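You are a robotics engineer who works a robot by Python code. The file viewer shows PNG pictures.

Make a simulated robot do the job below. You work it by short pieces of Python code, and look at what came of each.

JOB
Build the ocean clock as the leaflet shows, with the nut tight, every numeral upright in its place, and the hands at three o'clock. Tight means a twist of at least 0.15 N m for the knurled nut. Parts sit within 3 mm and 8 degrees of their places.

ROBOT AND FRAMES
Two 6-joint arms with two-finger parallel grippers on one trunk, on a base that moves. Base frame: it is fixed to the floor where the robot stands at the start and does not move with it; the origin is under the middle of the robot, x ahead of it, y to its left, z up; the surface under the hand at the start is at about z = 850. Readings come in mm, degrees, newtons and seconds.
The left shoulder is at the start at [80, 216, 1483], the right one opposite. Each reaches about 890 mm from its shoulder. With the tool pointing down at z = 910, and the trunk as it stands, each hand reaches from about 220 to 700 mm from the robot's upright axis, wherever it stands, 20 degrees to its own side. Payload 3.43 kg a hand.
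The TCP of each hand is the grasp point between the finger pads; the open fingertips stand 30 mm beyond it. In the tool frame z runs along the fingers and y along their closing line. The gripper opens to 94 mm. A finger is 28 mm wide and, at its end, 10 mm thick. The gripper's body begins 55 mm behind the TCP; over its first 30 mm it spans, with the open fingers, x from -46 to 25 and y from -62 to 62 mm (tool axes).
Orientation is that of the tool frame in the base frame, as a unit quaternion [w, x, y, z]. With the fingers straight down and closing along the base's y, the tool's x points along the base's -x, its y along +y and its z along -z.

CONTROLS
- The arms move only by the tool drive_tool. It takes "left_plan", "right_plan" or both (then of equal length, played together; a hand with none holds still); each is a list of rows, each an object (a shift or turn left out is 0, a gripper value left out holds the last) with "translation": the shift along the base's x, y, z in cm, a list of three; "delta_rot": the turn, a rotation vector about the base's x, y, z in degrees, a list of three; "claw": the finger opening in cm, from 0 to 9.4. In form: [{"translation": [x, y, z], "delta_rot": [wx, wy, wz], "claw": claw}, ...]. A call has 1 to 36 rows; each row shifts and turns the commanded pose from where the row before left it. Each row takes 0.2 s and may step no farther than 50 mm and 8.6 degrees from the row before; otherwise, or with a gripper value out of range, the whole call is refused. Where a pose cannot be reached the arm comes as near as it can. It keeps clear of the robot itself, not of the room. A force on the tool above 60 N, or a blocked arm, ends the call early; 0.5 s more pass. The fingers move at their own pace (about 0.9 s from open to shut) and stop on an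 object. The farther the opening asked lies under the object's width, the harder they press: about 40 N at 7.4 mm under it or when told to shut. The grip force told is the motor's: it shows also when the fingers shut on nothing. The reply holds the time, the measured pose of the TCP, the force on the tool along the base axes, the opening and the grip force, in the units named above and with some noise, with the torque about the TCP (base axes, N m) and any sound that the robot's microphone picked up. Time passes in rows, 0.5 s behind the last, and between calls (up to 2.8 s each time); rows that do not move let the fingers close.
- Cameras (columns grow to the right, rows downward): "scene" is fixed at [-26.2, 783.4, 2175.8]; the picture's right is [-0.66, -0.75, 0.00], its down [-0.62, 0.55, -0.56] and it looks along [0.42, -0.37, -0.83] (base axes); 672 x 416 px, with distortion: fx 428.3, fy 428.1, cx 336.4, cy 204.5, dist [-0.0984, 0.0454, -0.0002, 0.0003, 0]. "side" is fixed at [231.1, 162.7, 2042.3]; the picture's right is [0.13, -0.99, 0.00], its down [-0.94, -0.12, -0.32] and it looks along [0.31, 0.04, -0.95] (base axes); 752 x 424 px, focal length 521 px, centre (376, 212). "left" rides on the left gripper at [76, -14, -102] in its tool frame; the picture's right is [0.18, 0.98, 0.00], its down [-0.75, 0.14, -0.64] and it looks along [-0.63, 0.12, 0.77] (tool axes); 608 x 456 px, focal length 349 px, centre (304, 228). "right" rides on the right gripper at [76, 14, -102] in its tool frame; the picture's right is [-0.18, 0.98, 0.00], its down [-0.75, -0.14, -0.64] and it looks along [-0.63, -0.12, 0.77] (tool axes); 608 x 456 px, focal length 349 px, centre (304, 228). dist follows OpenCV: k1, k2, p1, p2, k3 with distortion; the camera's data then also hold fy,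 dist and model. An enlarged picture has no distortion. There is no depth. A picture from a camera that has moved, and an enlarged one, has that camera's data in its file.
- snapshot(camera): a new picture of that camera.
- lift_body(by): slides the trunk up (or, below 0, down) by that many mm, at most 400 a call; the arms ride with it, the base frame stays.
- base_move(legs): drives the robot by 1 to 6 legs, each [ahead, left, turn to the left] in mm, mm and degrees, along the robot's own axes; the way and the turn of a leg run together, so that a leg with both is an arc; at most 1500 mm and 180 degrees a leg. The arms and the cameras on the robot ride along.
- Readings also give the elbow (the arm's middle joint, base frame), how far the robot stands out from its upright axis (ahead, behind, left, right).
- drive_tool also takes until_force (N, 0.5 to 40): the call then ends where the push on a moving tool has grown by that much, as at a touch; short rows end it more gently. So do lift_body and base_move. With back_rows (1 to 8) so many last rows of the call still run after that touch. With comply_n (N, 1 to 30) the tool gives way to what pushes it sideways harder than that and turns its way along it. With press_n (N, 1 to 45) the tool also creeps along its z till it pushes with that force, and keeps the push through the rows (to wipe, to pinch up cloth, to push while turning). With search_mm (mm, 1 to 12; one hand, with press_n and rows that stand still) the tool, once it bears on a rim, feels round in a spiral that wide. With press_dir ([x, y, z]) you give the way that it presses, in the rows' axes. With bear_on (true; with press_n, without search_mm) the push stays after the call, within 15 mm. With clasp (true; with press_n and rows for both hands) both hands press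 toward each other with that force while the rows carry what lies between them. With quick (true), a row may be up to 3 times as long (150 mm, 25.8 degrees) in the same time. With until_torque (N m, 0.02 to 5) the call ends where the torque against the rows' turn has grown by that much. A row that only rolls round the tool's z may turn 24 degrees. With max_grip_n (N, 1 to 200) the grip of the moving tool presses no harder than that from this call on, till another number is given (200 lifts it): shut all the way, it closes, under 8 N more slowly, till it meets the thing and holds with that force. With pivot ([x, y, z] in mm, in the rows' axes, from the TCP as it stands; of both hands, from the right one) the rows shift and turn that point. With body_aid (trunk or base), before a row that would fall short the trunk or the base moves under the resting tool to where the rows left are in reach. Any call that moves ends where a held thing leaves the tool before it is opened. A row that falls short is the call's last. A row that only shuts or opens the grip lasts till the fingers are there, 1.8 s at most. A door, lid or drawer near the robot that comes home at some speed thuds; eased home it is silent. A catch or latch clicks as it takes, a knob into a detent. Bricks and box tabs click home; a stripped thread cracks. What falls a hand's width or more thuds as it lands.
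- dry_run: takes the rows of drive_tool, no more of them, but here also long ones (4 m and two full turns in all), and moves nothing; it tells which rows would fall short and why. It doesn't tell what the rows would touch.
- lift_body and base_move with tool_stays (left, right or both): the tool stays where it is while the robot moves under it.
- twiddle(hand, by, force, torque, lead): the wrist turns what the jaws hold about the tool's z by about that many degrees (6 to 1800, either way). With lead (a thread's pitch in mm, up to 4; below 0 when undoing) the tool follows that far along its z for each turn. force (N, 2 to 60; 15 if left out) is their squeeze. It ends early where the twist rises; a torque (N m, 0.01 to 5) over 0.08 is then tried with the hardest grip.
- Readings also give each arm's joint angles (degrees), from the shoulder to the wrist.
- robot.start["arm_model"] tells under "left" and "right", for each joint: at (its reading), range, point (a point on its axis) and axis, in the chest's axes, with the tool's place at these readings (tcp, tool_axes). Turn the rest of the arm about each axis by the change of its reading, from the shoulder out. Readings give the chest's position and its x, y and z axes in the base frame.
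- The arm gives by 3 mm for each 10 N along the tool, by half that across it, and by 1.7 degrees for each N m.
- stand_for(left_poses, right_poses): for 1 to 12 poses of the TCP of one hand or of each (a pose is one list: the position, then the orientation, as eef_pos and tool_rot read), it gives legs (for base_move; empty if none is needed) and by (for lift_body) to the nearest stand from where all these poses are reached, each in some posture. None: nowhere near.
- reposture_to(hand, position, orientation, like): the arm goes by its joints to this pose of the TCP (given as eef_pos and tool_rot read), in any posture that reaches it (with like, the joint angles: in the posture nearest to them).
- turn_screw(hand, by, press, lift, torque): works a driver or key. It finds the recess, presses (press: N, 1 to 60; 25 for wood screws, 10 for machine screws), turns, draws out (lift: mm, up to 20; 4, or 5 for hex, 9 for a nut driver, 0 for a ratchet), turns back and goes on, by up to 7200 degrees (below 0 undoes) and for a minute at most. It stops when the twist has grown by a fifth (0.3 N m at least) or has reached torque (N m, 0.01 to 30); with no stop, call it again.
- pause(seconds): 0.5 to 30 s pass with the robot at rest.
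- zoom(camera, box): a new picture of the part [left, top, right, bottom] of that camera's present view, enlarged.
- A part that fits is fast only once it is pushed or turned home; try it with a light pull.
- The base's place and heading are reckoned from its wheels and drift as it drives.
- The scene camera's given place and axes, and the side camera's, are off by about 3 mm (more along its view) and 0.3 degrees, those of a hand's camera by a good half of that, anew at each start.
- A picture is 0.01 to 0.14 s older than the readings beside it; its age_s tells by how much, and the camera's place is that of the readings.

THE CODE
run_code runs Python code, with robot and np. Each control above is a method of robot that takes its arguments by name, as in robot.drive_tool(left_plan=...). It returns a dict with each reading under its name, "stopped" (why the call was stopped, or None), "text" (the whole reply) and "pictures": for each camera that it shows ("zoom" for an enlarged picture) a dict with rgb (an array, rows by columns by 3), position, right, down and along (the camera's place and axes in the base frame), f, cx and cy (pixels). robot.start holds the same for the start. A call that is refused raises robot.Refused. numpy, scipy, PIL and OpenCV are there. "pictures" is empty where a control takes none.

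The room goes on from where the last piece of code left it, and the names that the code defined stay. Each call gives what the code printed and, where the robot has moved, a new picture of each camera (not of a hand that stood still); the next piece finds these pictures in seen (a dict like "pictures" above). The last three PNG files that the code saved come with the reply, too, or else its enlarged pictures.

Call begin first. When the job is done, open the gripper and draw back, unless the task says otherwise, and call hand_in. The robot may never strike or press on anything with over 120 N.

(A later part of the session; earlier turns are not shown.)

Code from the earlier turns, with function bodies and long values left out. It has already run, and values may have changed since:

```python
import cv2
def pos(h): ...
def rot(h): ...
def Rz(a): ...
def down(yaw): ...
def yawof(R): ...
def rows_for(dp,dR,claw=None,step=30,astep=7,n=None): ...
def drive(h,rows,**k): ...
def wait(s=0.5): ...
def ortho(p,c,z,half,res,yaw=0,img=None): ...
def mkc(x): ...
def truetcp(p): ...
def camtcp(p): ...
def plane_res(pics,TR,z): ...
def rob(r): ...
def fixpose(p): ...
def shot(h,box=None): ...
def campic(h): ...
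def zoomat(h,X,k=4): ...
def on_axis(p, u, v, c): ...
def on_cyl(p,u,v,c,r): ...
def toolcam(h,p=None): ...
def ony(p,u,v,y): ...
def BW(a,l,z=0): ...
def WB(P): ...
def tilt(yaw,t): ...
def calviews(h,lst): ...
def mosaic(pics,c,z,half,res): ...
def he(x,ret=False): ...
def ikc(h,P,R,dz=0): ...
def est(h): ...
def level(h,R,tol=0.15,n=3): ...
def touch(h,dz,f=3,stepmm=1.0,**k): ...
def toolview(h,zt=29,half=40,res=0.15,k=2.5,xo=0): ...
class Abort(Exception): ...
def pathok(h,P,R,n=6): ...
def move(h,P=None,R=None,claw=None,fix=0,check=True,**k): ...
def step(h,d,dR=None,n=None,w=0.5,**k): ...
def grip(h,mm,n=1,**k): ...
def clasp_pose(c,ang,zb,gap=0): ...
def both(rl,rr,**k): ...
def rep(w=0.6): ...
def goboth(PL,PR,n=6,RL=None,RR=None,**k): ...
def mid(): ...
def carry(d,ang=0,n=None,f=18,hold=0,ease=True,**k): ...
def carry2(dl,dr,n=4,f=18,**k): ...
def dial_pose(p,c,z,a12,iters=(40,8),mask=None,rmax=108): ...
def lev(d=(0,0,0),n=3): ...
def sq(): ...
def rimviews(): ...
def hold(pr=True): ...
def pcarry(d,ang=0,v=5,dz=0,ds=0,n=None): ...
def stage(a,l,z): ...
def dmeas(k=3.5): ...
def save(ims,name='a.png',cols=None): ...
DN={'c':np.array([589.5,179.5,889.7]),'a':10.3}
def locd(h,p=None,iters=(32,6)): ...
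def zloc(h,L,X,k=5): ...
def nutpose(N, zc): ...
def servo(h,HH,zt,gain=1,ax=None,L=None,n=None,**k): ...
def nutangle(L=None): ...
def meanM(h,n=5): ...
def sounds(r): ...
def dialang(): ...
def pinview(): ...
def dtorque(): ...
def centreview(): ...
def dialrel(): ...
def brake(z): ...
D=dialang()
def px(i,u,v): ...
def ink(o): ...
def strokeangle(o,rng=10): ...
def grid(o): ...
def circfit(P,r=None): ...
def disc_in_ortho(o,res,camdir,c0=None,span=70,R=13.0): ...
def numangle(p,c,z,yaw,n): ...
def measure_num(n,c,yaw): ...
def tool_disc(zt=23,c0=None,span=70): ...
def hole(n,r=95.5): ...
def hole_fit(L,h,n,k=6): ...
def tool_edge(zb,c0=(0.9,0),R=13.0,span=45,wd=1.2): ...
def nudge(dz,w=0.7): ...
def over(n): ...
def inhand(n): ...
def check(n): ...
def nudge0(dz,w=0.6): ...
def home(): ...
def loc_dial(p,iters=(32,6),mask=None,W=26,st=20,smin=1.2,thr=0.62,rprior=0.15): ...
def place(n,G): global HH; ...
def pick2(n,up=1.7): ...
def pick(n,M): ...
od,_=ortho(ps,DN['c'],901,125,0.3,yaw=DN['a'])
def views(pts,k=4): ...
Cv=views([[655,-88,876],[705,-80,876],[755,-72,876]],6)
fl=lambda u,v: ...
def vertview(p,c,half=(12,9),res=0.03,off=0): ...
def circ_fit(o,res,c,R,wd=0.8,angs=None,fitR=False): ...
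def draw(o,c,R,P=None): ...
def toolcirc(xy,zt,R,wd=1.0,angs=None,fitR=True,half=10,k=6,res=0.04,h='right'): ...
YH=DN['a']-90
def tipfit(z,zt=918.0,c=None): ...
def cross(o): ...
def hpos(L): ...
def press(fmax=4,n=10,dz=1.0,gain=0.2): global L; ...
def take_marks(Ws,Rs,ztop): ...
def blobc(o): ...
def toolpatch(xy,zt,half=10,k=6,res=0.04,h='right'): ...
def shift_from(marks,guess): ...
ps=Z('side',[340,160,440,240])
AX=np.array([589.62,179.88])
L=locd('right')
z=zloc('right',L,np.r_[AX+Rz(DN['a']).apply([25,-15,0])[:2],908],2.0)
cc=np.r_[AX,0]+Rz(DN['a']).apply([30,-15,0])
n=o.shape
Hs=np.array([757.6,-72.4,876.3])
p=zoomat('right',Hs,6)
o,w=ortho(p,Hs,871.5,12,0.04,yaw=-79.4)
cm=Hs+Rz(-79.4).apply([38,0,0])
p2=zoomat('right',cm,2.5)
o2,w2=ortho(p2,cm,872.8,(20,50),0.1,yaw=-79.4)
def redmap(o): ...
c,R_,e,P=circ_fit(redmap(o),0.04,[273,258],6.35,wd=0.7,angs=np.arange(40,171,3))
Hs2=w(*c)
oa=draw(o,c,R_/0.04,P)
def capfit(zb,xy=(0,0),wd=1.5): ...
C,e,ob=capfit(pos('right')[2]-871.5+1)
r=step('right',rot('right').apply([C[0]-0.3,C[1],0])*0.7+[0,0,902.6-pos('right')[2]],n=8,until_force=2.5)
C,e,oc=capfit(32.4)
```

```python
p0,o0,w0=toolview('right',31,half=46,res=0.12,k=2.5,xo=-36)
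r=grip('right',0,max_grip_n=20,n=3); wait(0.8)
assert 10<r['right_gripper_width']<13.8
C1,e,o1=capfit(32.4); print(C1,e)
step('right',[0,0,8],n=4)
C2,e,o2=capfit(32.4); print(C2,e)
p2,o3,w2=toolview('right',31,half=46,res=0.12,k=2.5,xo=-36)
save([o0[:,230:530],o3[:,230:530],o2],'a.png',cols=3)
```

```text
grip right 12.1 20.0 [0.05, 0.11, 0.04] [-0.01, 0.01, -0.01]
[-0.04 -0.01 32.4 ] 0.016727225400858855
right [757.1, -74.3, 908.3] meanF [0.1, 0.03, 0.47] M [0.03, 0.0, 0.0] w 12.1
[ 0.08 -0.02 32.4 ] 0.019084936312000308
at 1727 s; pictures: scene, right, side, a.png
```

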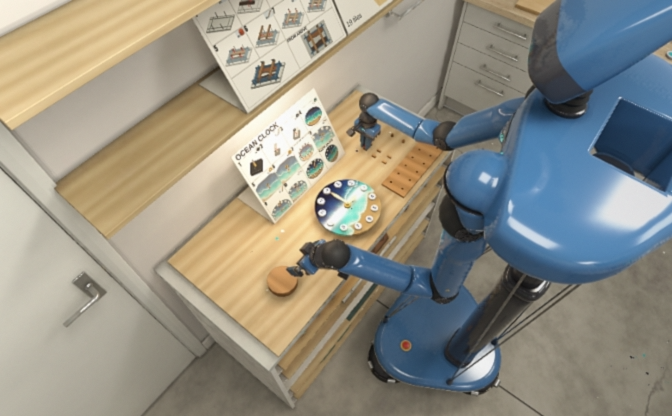

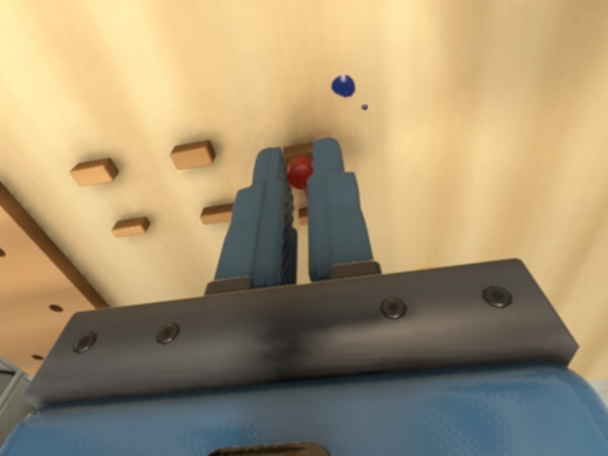

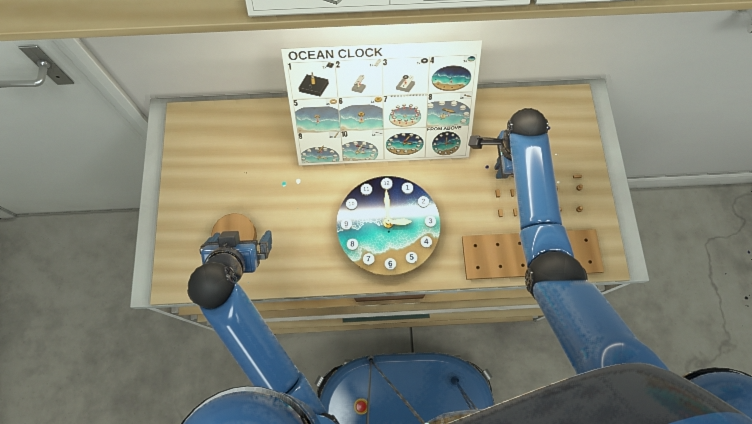

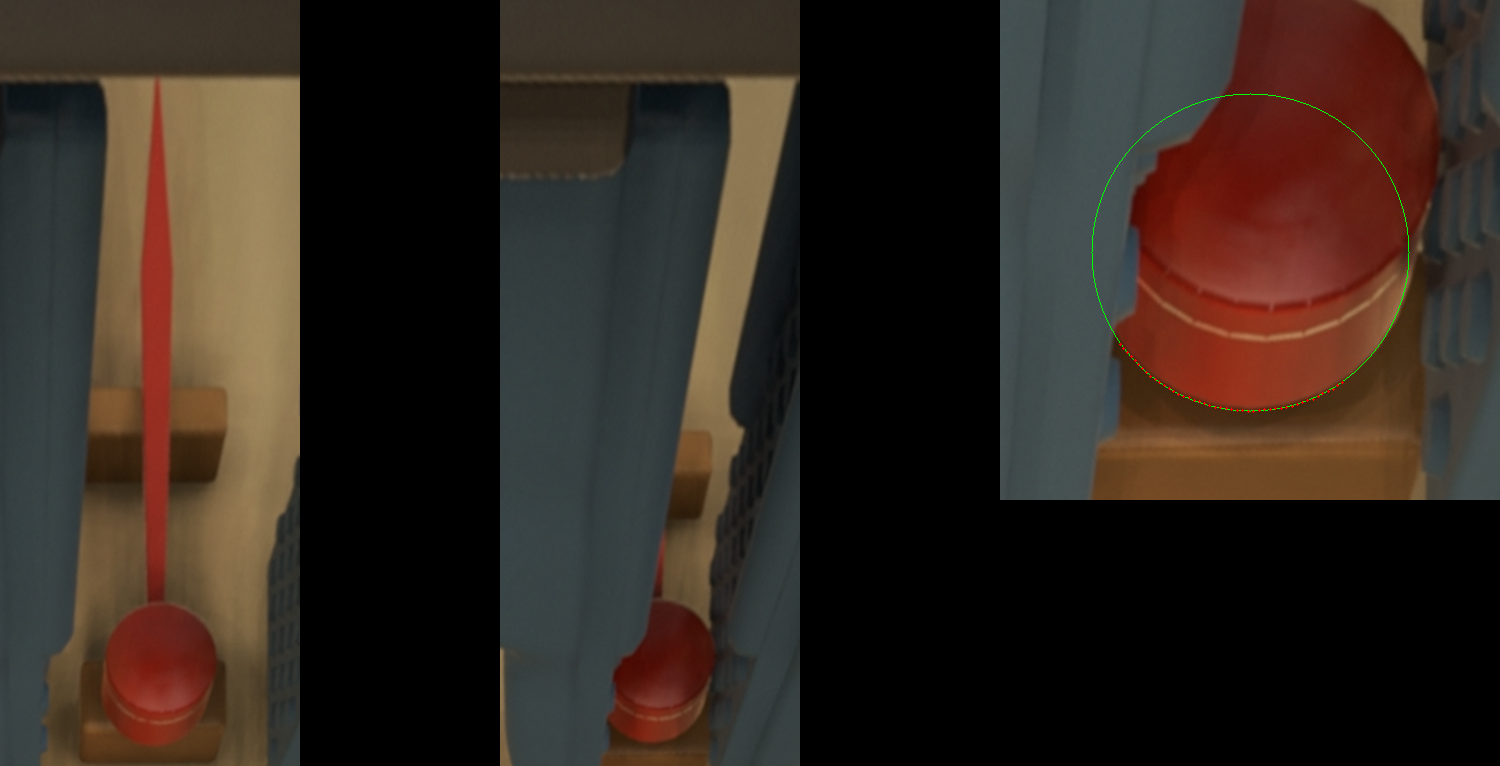

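```python
step('right',[0,0,30],n=5)
move('right',[pos('right')[0],pos('right')[1],968],rot('right'),verbose=False)
Q=np.r_[AX,0]+Rz(DN['a']).apply([-45,28,0])
move('right',np.r_[Q[:2],968],down(YH+0.5),verbose=False)
wait(0.5); L=locd('right'); d=down(YH+0.3)*L['eR'].inv(); print(d.as_rotvec(degrees=True),L['ep']-L['rp'])
step('right',np.r_[Q[:2],931]-L['ep'],d,n=8)
L=locd('right'); print(L['ep'],yawof(L['eR']),L['eR'].apply([0,0,1])*57.3,L['n'])
s=touch('right',10,f=1.5,stepmm=0.7)
L=locd('right'); print(L['ep'],L['n'],'cap bottom at tool z',L['ep'][2]-DN['c'][2]); zb=L['ep'][2]-DN['c'][2]
C,e,o=capfit(zb); print(C,e); save([o],'a.png')
```

```text
right [758.0, -74.7, 939.7] meanF [0.02, 0.09, 0.28] M [-0.02, -0.01, 0.0] w 12.1
[-0.11 -0.2   0.3 ] [ 1.52  0.13 -0.2 ]
right [540.0, 202.0, 930.7] meanF [0.03, 0.1, 0.26] M [0.01, -0.02, 0.01] w 12.1
[540.89 201.53 932.22] -80.74073591091978 [  0.2    0.08 -57.3 ] 204
touch: stopped in row 15 (right hand): the force on the tool changed by as much as was asked; the commanded pose now lies on the row's line, as far along as the tool got | pos [538.5, 200.0, 922.8] meanF [-0.05, -0.19, 0.97] M [0.0, 0.01, 0.01]
[540.91 201.18 923.26] 192 cap bottom at tool z 31.46266019092036
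[ 0.24  0.19 31.46] 0.010506412506805419
at 1742 s; pictures: scene, right, side, a.png
```

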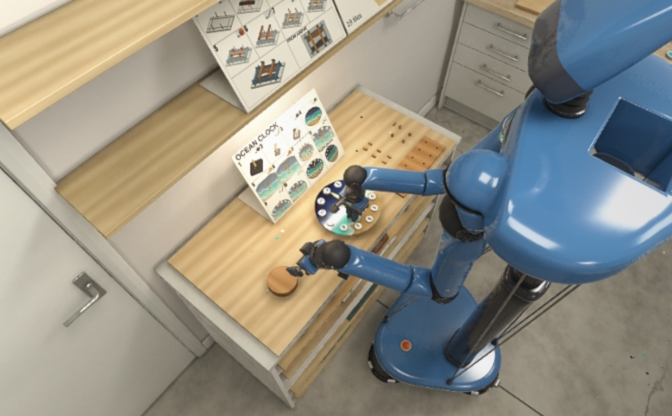

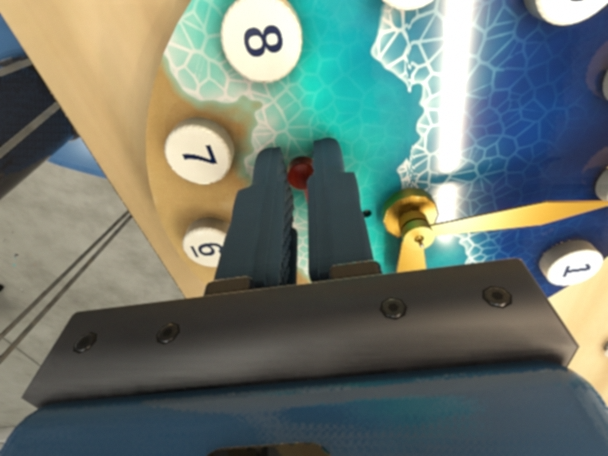

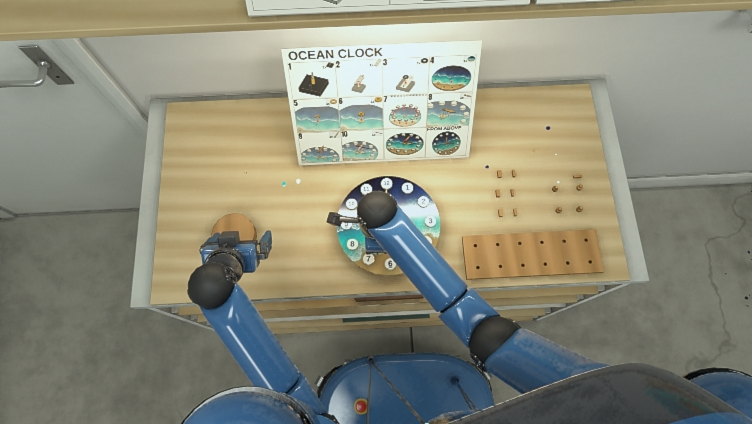

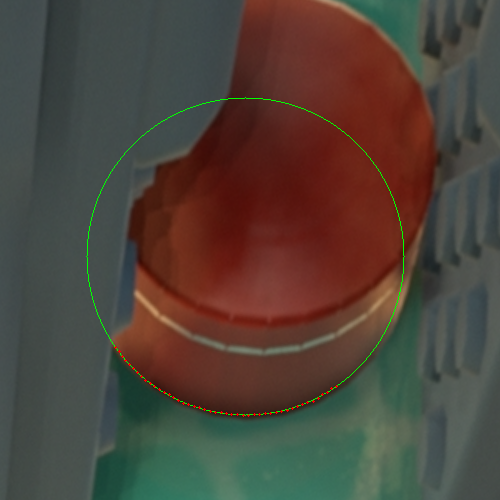

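```python
HH=np.array([0.44,0.1,31.46])
step('right',[0,0,40],n=8)
L=locd('right'); assert hpos(L)[2]>928
L,r=servo('right',HH,930,L=L,n=10)
print(capfit(31.46,(0.4,0.1),wd=0.6)[:2])
z=zloc('right',L,np.r_[AX,917],6); ot,wt=tipfit(z,919.0)
L,r=servo('right',HH,924,L=L,n=3,gain=0.9)
L,r=servo('right',HH,921.3,L=L,n=2,gain=0.8)
save([cross(ot),z['rgb']],'a.png')
```

```text
right [537.8, 199.2, 963.5] meanF [-0.27, -0.04, -0.64] M [0.02, -0.02, 0.01] w 12.1
right [587.7, 179.7, 959.8] meanF [0.1, 0.37, 0.19] M [0.02, 0.01, -0.01] w 12.1
  at [589.   180.06 929.53] off [ 0.62 -0.18] tilt [0.24 0.11] yaw -80.73 316
(array([ 0.37,  0.07, 31.46]), np.float64(0.022203616596743244))
right [589.1, 179.9, 956.1] meanF [0.19, -0.23, -0.03] M [0.03, 0.01, -0.01] w 12.1
  at [589.63 180.4  924.82] off [-0.01 -0.52] tilt [0.23 0.13] yaw -80.74 316
right [587.5, 178.2, 952.4] meanF [0.37, -0.01, -0.15] M [0.0, 0.04, -0.01] w 12.1
  at [589.26 179.88 920.53] off [0.36 0.  ] tilt [0.26 0.14] yaw -80.73 288
at 1750 s; pictures: scene, right, side, a.png
```

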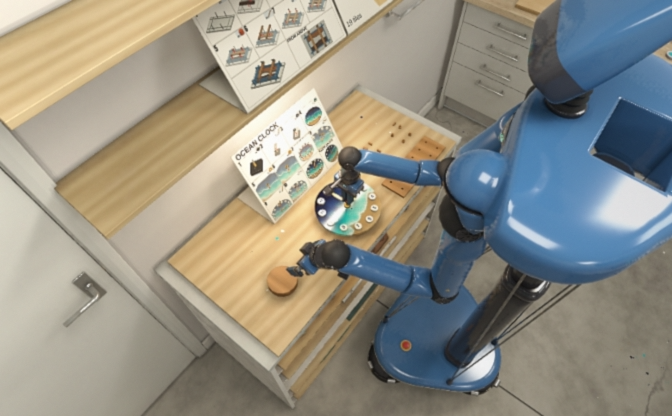

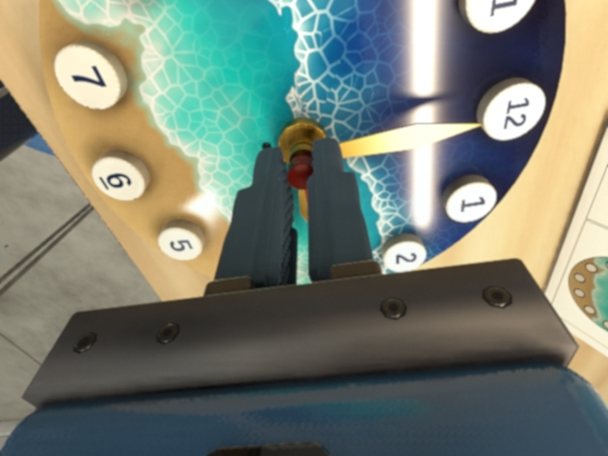

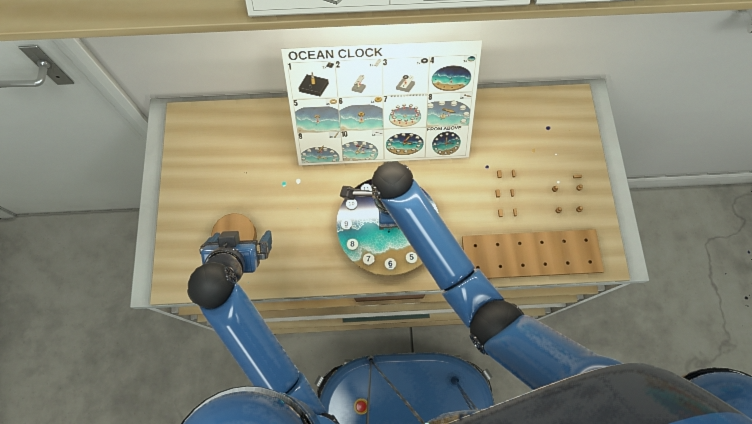

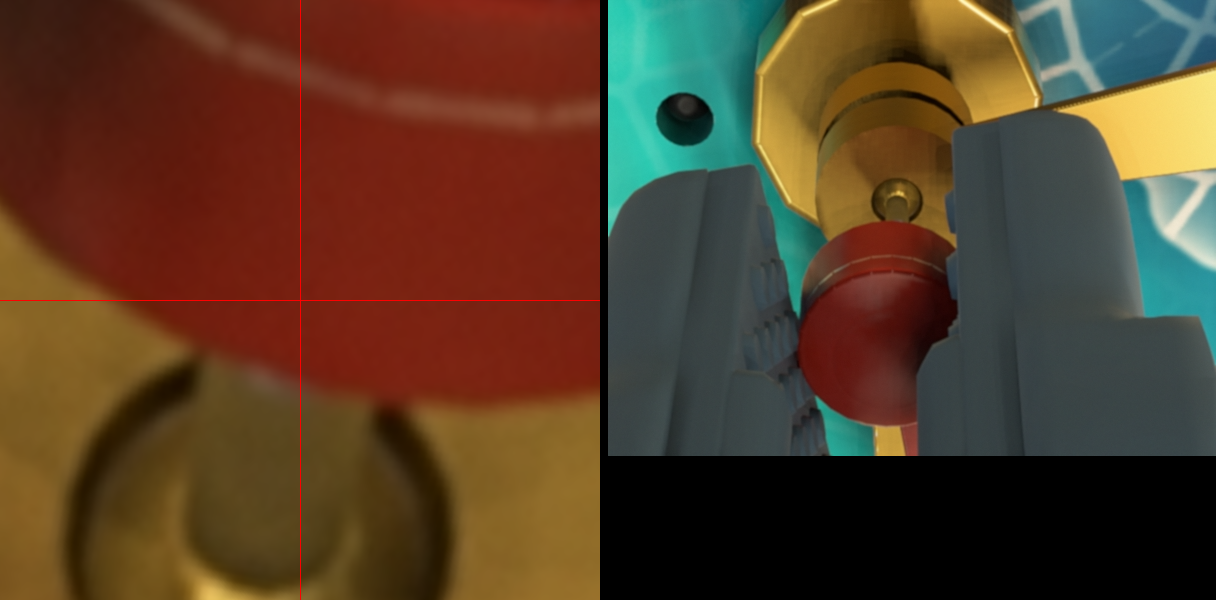

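```python
snap,r=press(1.8,n=9,dz=0.9,gain=0.4)
C,e,o=capfit(31.46,(0.4,0.1),wd=0.6); print(C,e); save([o],'a.png')
```

```text
[589.47 179.96 919.79] off [ 0.15 -0.08] [-0.08, 0.0, -0.04] [0.02, 0.01, -0.01] [] tilt [0.23 0.12] yaw -80.74
[589.64 180.09 918.56] off [-0.02 -0.21] [-0.13, 0.23, 0.47] [-0.03, -0.03, 0.03] [] tilt [0.24 0.12] yaw -80.73
[589.79 180.19 917.28] off [-0.17 -0.31] [0.35, -0.08, -0.05] [-0.05, -0.01, -0.03] [] tilt [0.24 0.13] yaw -80.73
[589.39 179.67 916.98] off [0.23 0.21] [0.13, 0.34, 0.05] [0.02, 0.03, -0.01] [] tilt [0.24 0.15] yaw -80.73
[589.64 179.83 916.32] off [-0.02  0.05] [-0.19, 0.3, 0.1] [0.01, 0.01, -0.01] [] tilt [0.24 0.14] yaw -80.73
[589.62 179.8  916.3 ] off [0.   0.08] [-0.3, 0.13, -0.2] [-0.03, -0.03, 0.0] [] tilt [0.24 0.14] yaw -80.73
[589.72 180.01 914.56] off [-0.1  -0.13] [-0.42, -0.18, 0.89] [0.02, 0.03, -0.02] [] tilt [0.24 0.15] yaw -80.74
[589.69 179.98 914.55] off [-0.07 -0.1 ] [-0.13, 0.23, 1.32] [0.02, 0.06, 0.0] [] tilt [0.24 0.15] yaw -80.74
[589.7  180.   914.56] off [-0.08 -0.12] [-0.3, -0.68, 5.28] [-0.02, 0.01, -0.02] ['heard: snap'] tilt [0.29 0.15] yaw -80.74
[ 0.44  0.05 31.46] 0.025109620170362633
at 1759 s; pictures: scene, right, side, a.png
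```

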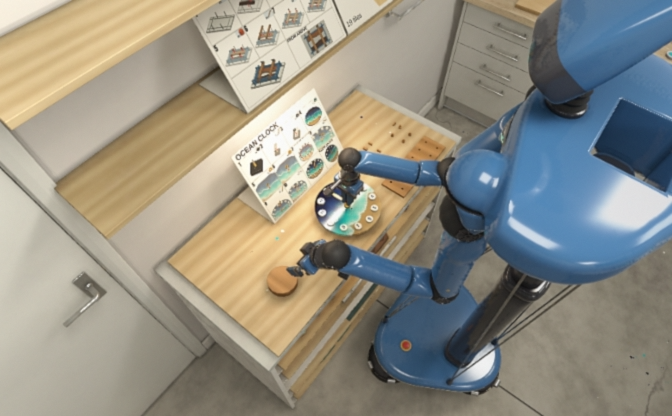

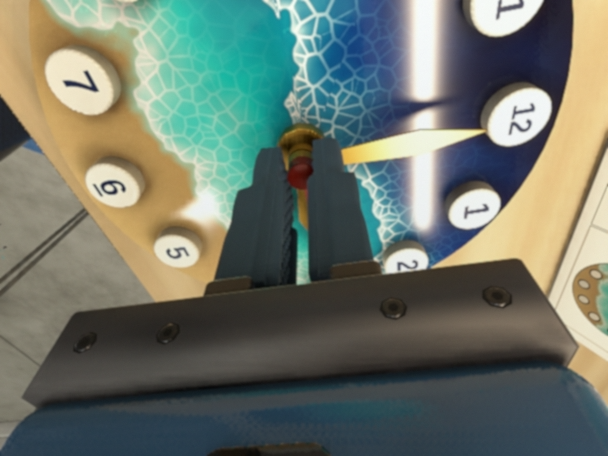

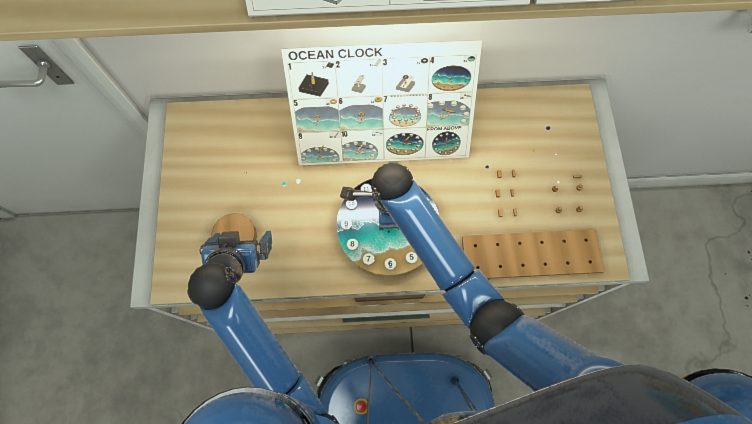

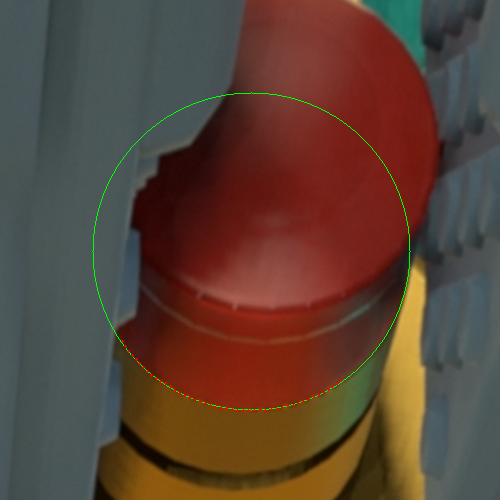

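```python
for d in (1.2,0.9,0.9,0.9,0.8,0.8):
    r,s,L=nudge(d)
    if r['right_mean force'][2]<-1.2: break
assert r['right_mean force'][2]<-1.2
nudge(-0.7)
grip('right',28,n=2); step('right',[0,0,14],n=3); step('right',[0,0,968-pos('right')[2]],n=2); grip('right',70,n=3)
L=locd('right'); z=zloc('right',L,np.r_[AX+Rz(DN['a']).apply([20,-25,0])[:2],910],1.8)
save([z['rgb']],'a.png')
```

```text
1.2 [589.69 180.01 914.68] [-0.64, -0.87, 3.27] [-0.03, 0.03, -0.02] [] tilt [0.26 0.13] yaw -80.74
0.9 [589.65 180.02 915.5 ] [-0.3, -0.7, 2.89] [0.0, 0.04, 0.03] [] tilt [0.24 0.13] yaw -80.74
0.9 [589.62 180.03 916.  ] [-0.31, 0.15, 2.42] [0.0, 0.0, 0.01] [] tilt [0.25 0.15] yaw -80.73
0.9 [589.62 180.03 916.01] [-0.26, 0.01, 1.03] [0.0, -0.01, -0.02] [] tilt [0.24 0.15] yaw -80.74
0.8 [589.63 180.03 916.02] [-0.38, 0.0, -1.73] [0.0, 0.04, -0.01] [] tilt [0.2  0.13] yaw -80.73
-0.7 [589.64 180.03 916.02] [-0.41, -0.61, 0.1] [-0.02, 0.01, -0.03] [] tilt [0.23 0.14] yaw -80.73
grip right 28.0 0.1 [-0.3, -0.09, 0.22] [-0.02, 0.03, -0.03]
right [589.3, 178.5, 961.6] meanF [-0.15, -0.08, 0.29] M [-0.01, 0.0, 0.02] w 28.0
right [589.1, 178.3, 968.1] meanF [-0.11, -0.27, -0.16] M [0.02, 0.01, -0.01] w 28.0
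grip right 70.0 0.1 [0.05, -0.08, 0.1] [-0.02, 0.02, -0.02]
at 1771 s; pictures: scene, right, side, a.png
```

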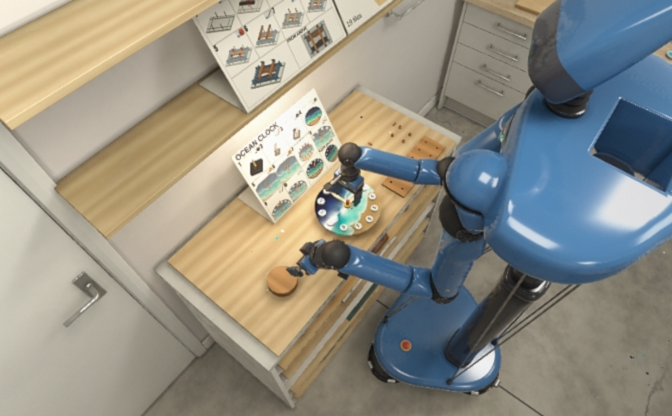

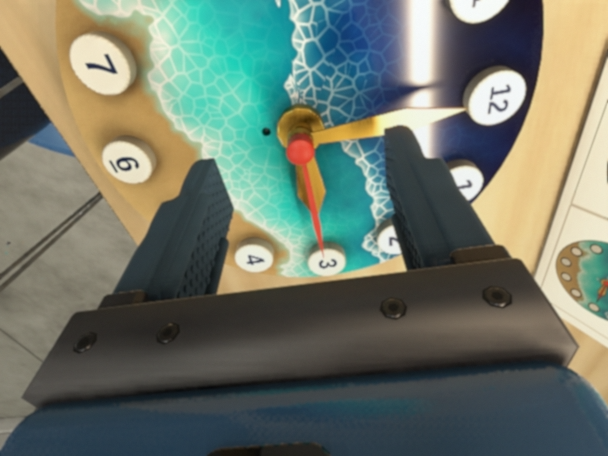

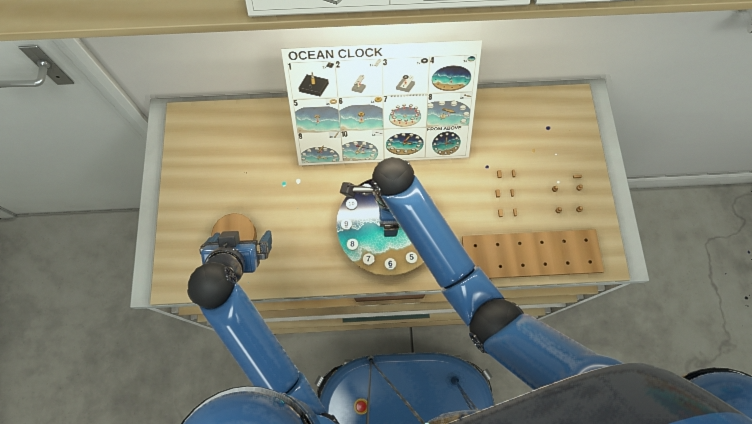

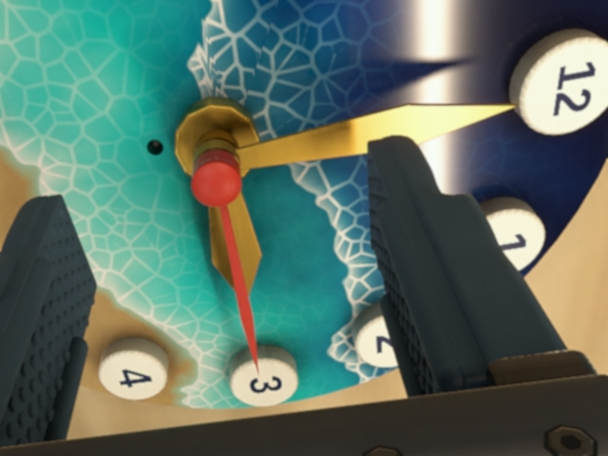

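```python
move('right',[600,20,970],down(-50),claw=94,verbose=False)
move('right',[560,-120,985],tilt(9,20),verbose=False)
wait(2.0)
ps=zoomat('side',[588,180,890],3.3); D=dial_pose(ps,[588,180],890,10); print({k:v for k,v in D.items() if k in('c','a')})
od,_=ortho(ps,DN['c'],903,128,0.2,yaw=DN['a'])
save([od],'a.png')
```

```text
Traceback (most recent call last):
  File "code179", line 4, in <module>
    ps=zoomat('side',[588,180,890],3.3); D=dial_pose(ps,[588,180],890,10); print({k:v for k,v in D.items() if k in('c','a')})
                                                                                                 ^^^^^^^
AttributeError: 'tuple' object has no attribute 'items'
at 1779 s; pictures: scene, right, side, 2674_zoom.png
```

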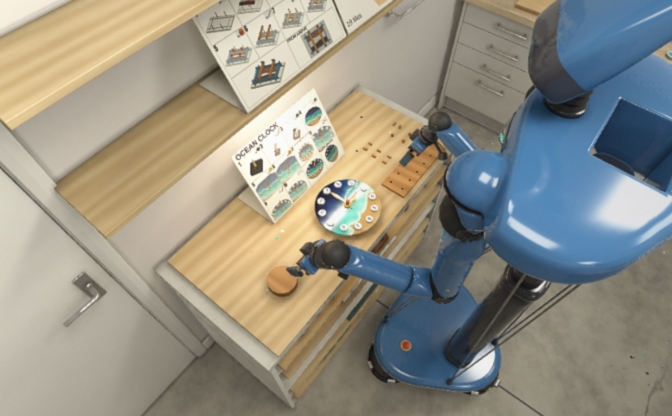

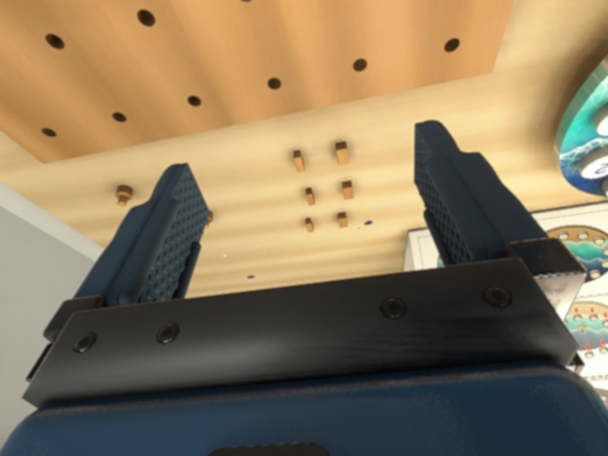

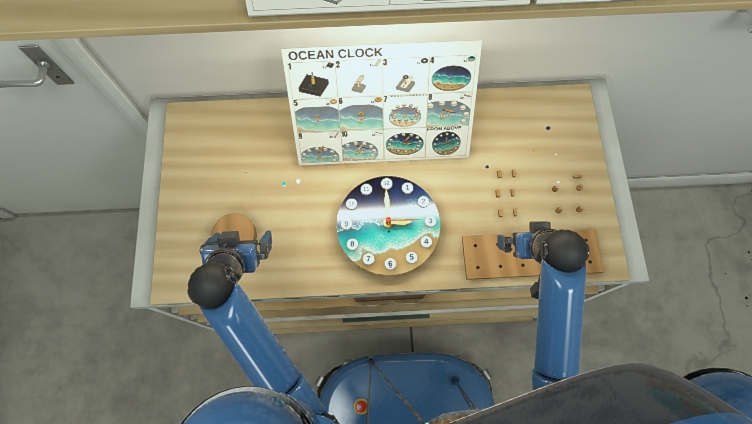

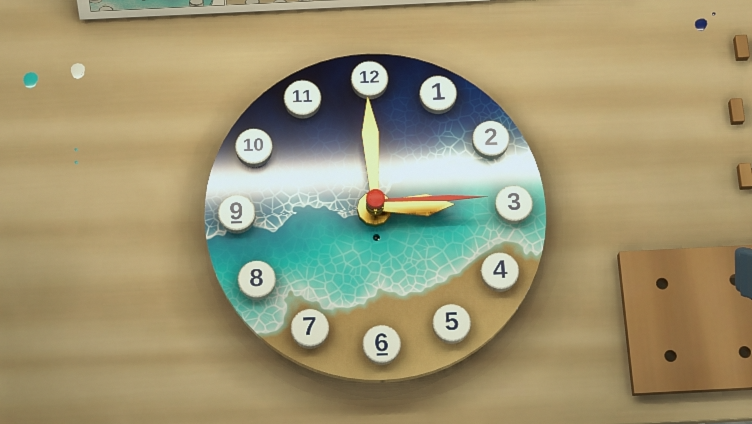

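```python
print(D[:2] if len(str(D[:2]))<300 else type(D))
move('left',BW(520,300,1010),tilt(-40,42),verbose=False)
move('left',BW(560,240,975),tilt(-68,44)); wait(0.6)
a=zoomat('left',[589,180,900],1.6); b=zoomat('left',[589.6,180,908],5); c=zoomat('left',hole(12)+[0,0,5],5); d=zoomat('left',hole(4)+[0,0,5],5)
save([x['rgb'][::-1,::-1] for x in (a,b,c,d)],'a.png',cols=2)
```

```text
(array([588.17, 180.63]), np.float64(9.480485583563542))
left t 1784.8 pos [510.0, 332.9, 972.6] yaw -67.78 z [0.271, -0.645, -0.715] F [-0.6, -0.1, -1.1] M [0.0, -0.02, 0.01] w 94.0 ff 0.1 J [23.1, 1.7, 0.0, 101.5, 45.8, -106.4, -88.5] stop None
at 1785 s; pictures: scene, left, side, a.png
```

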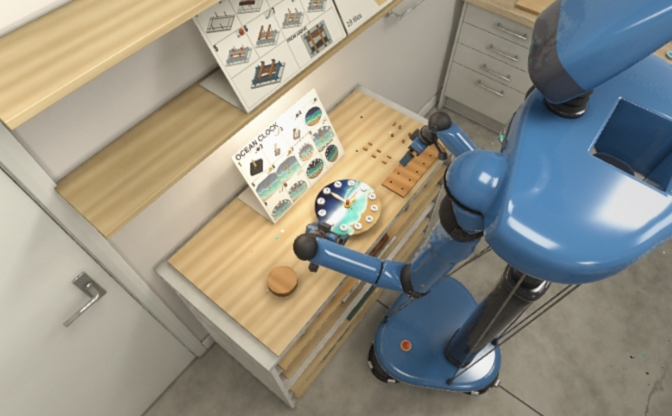

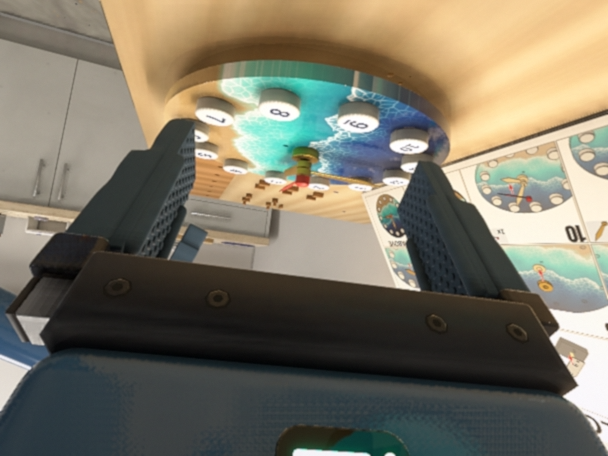

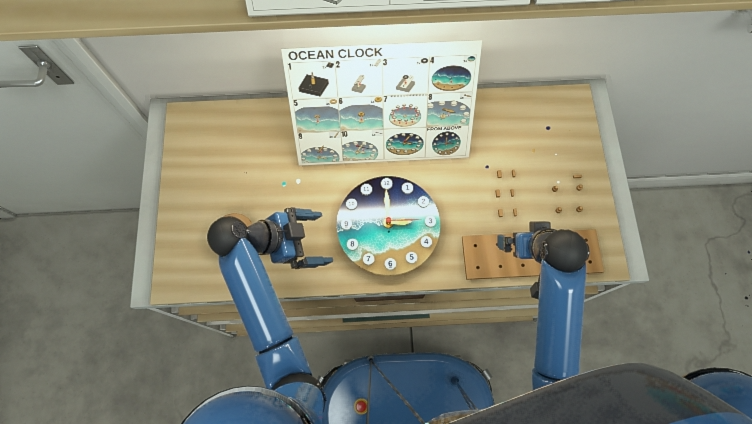

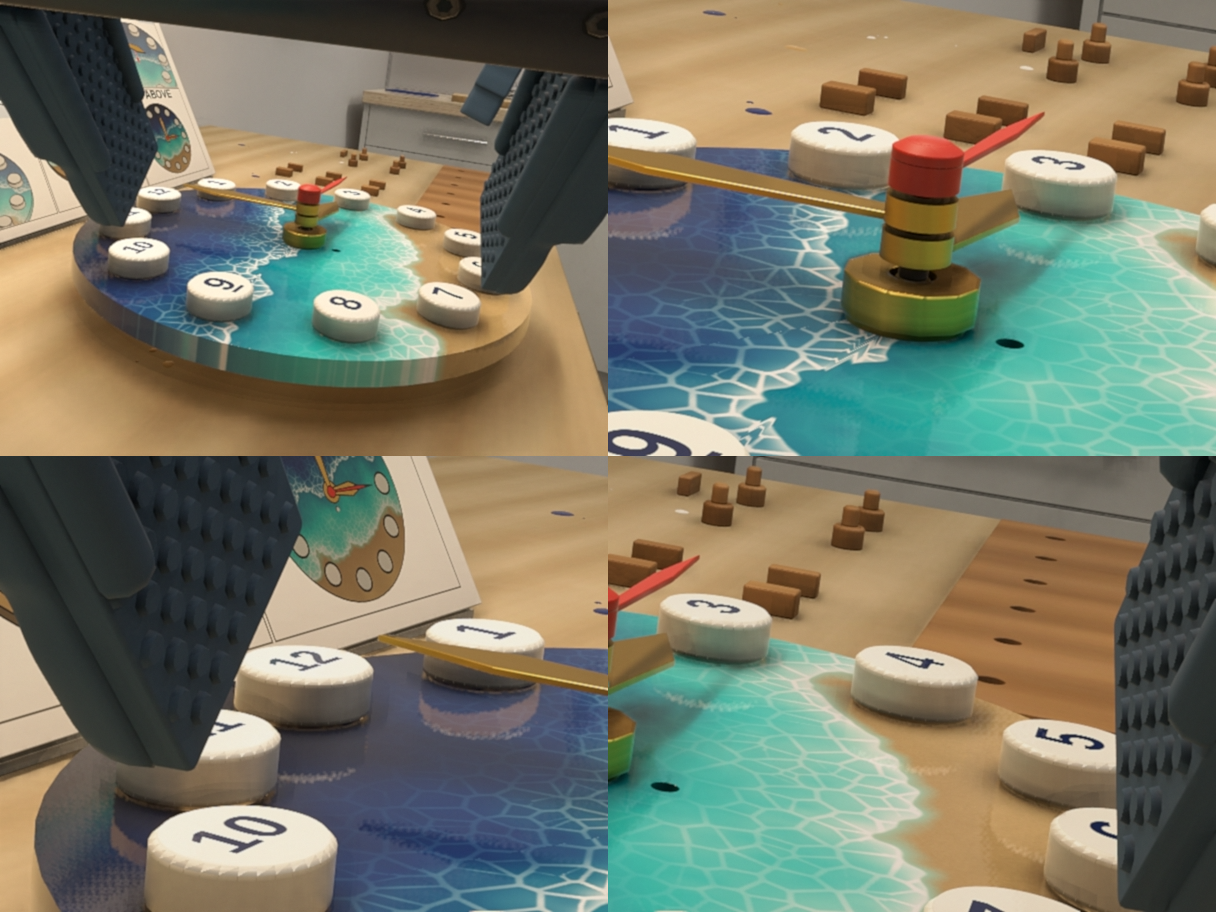

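```python
move('left',BW(520,300,1010),tilt(-40,42),verbose=False)
move('left',BW(520,380,1040),tilt(10,35),verbose=False)
move('right',[545,-170,1030],tilt(9,35),verbose=False)
r=rep(5.0); print(sounds(r))
ps=zoomat('side',[588,180,890],3.3); od,_=ortho(ps,DN['c'],903,128,0.25,yaw=9.48); save([od],'a.png')
```

```text
left [446.5, 465.4, 1039.2] F [-0.01, 0.07, 0.01] M [-0.02, -0.02, -0.02] w 94.0
right [545.7, -170.3, 1030.7] F [-0.02, 0.03, -0.02] M [0.01, -0.03, 0.02] w 93.8
[]
at 1798 s; pictures: scene, right, left, side, a.png
```

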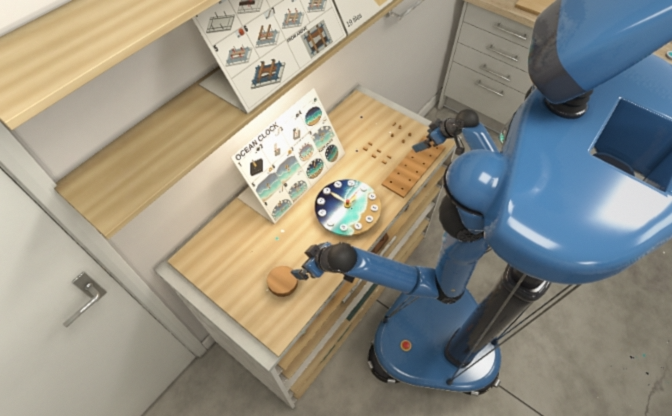

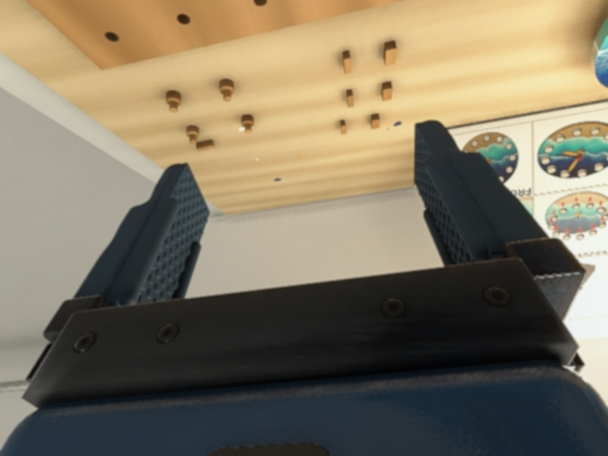

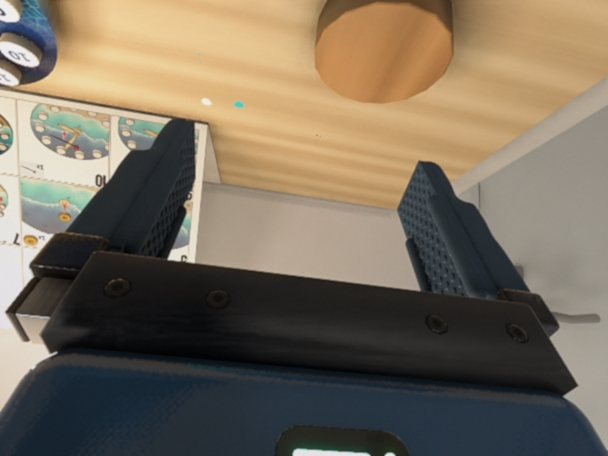

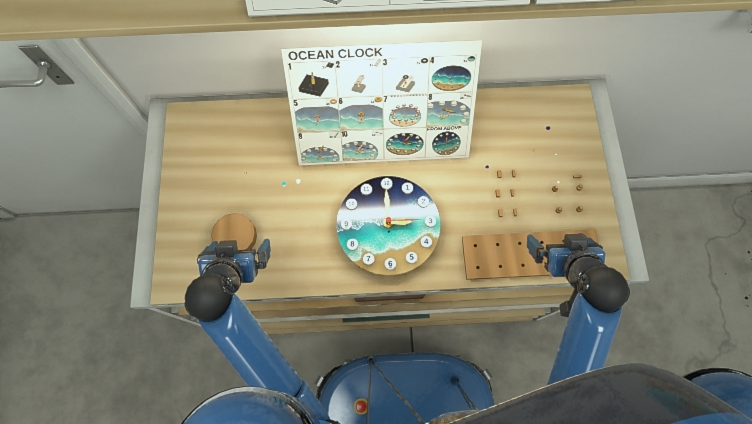

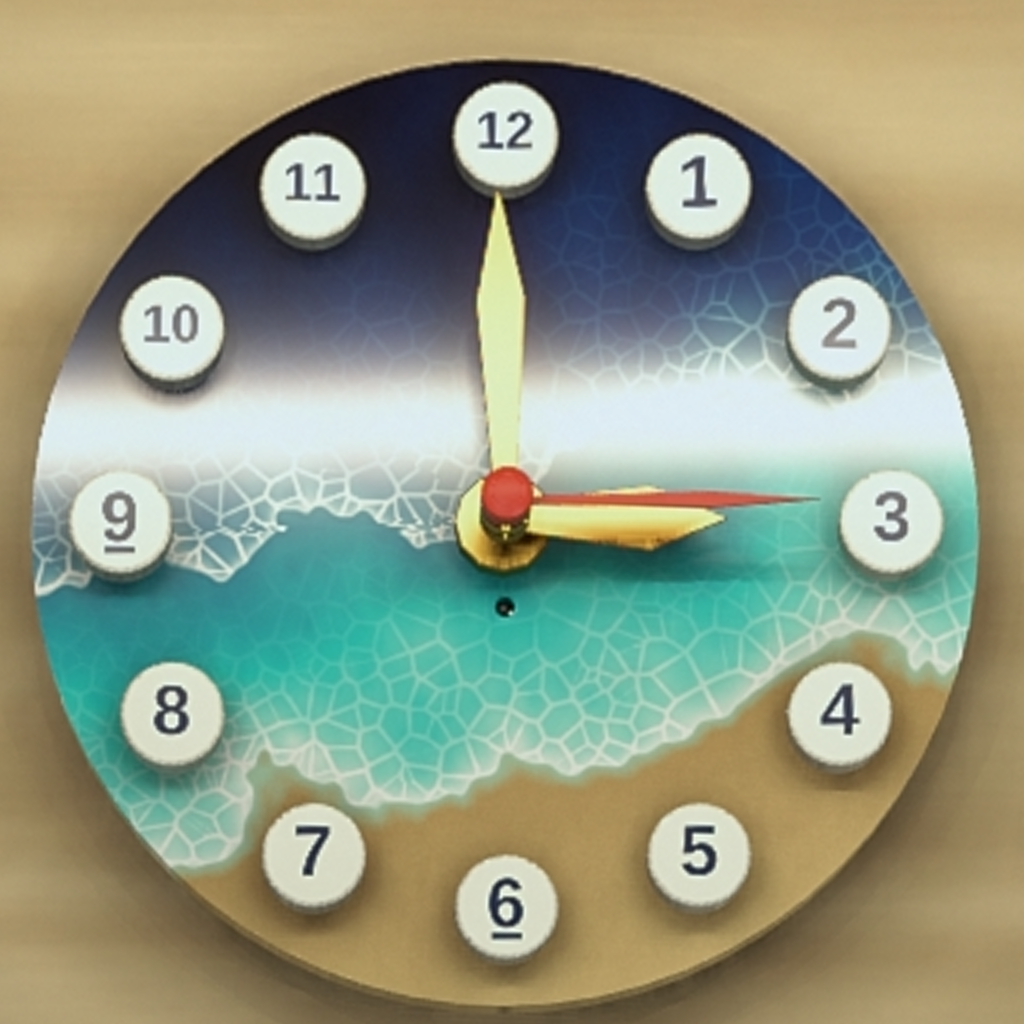

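Request:
hand_in()

```text
Handed in.
```

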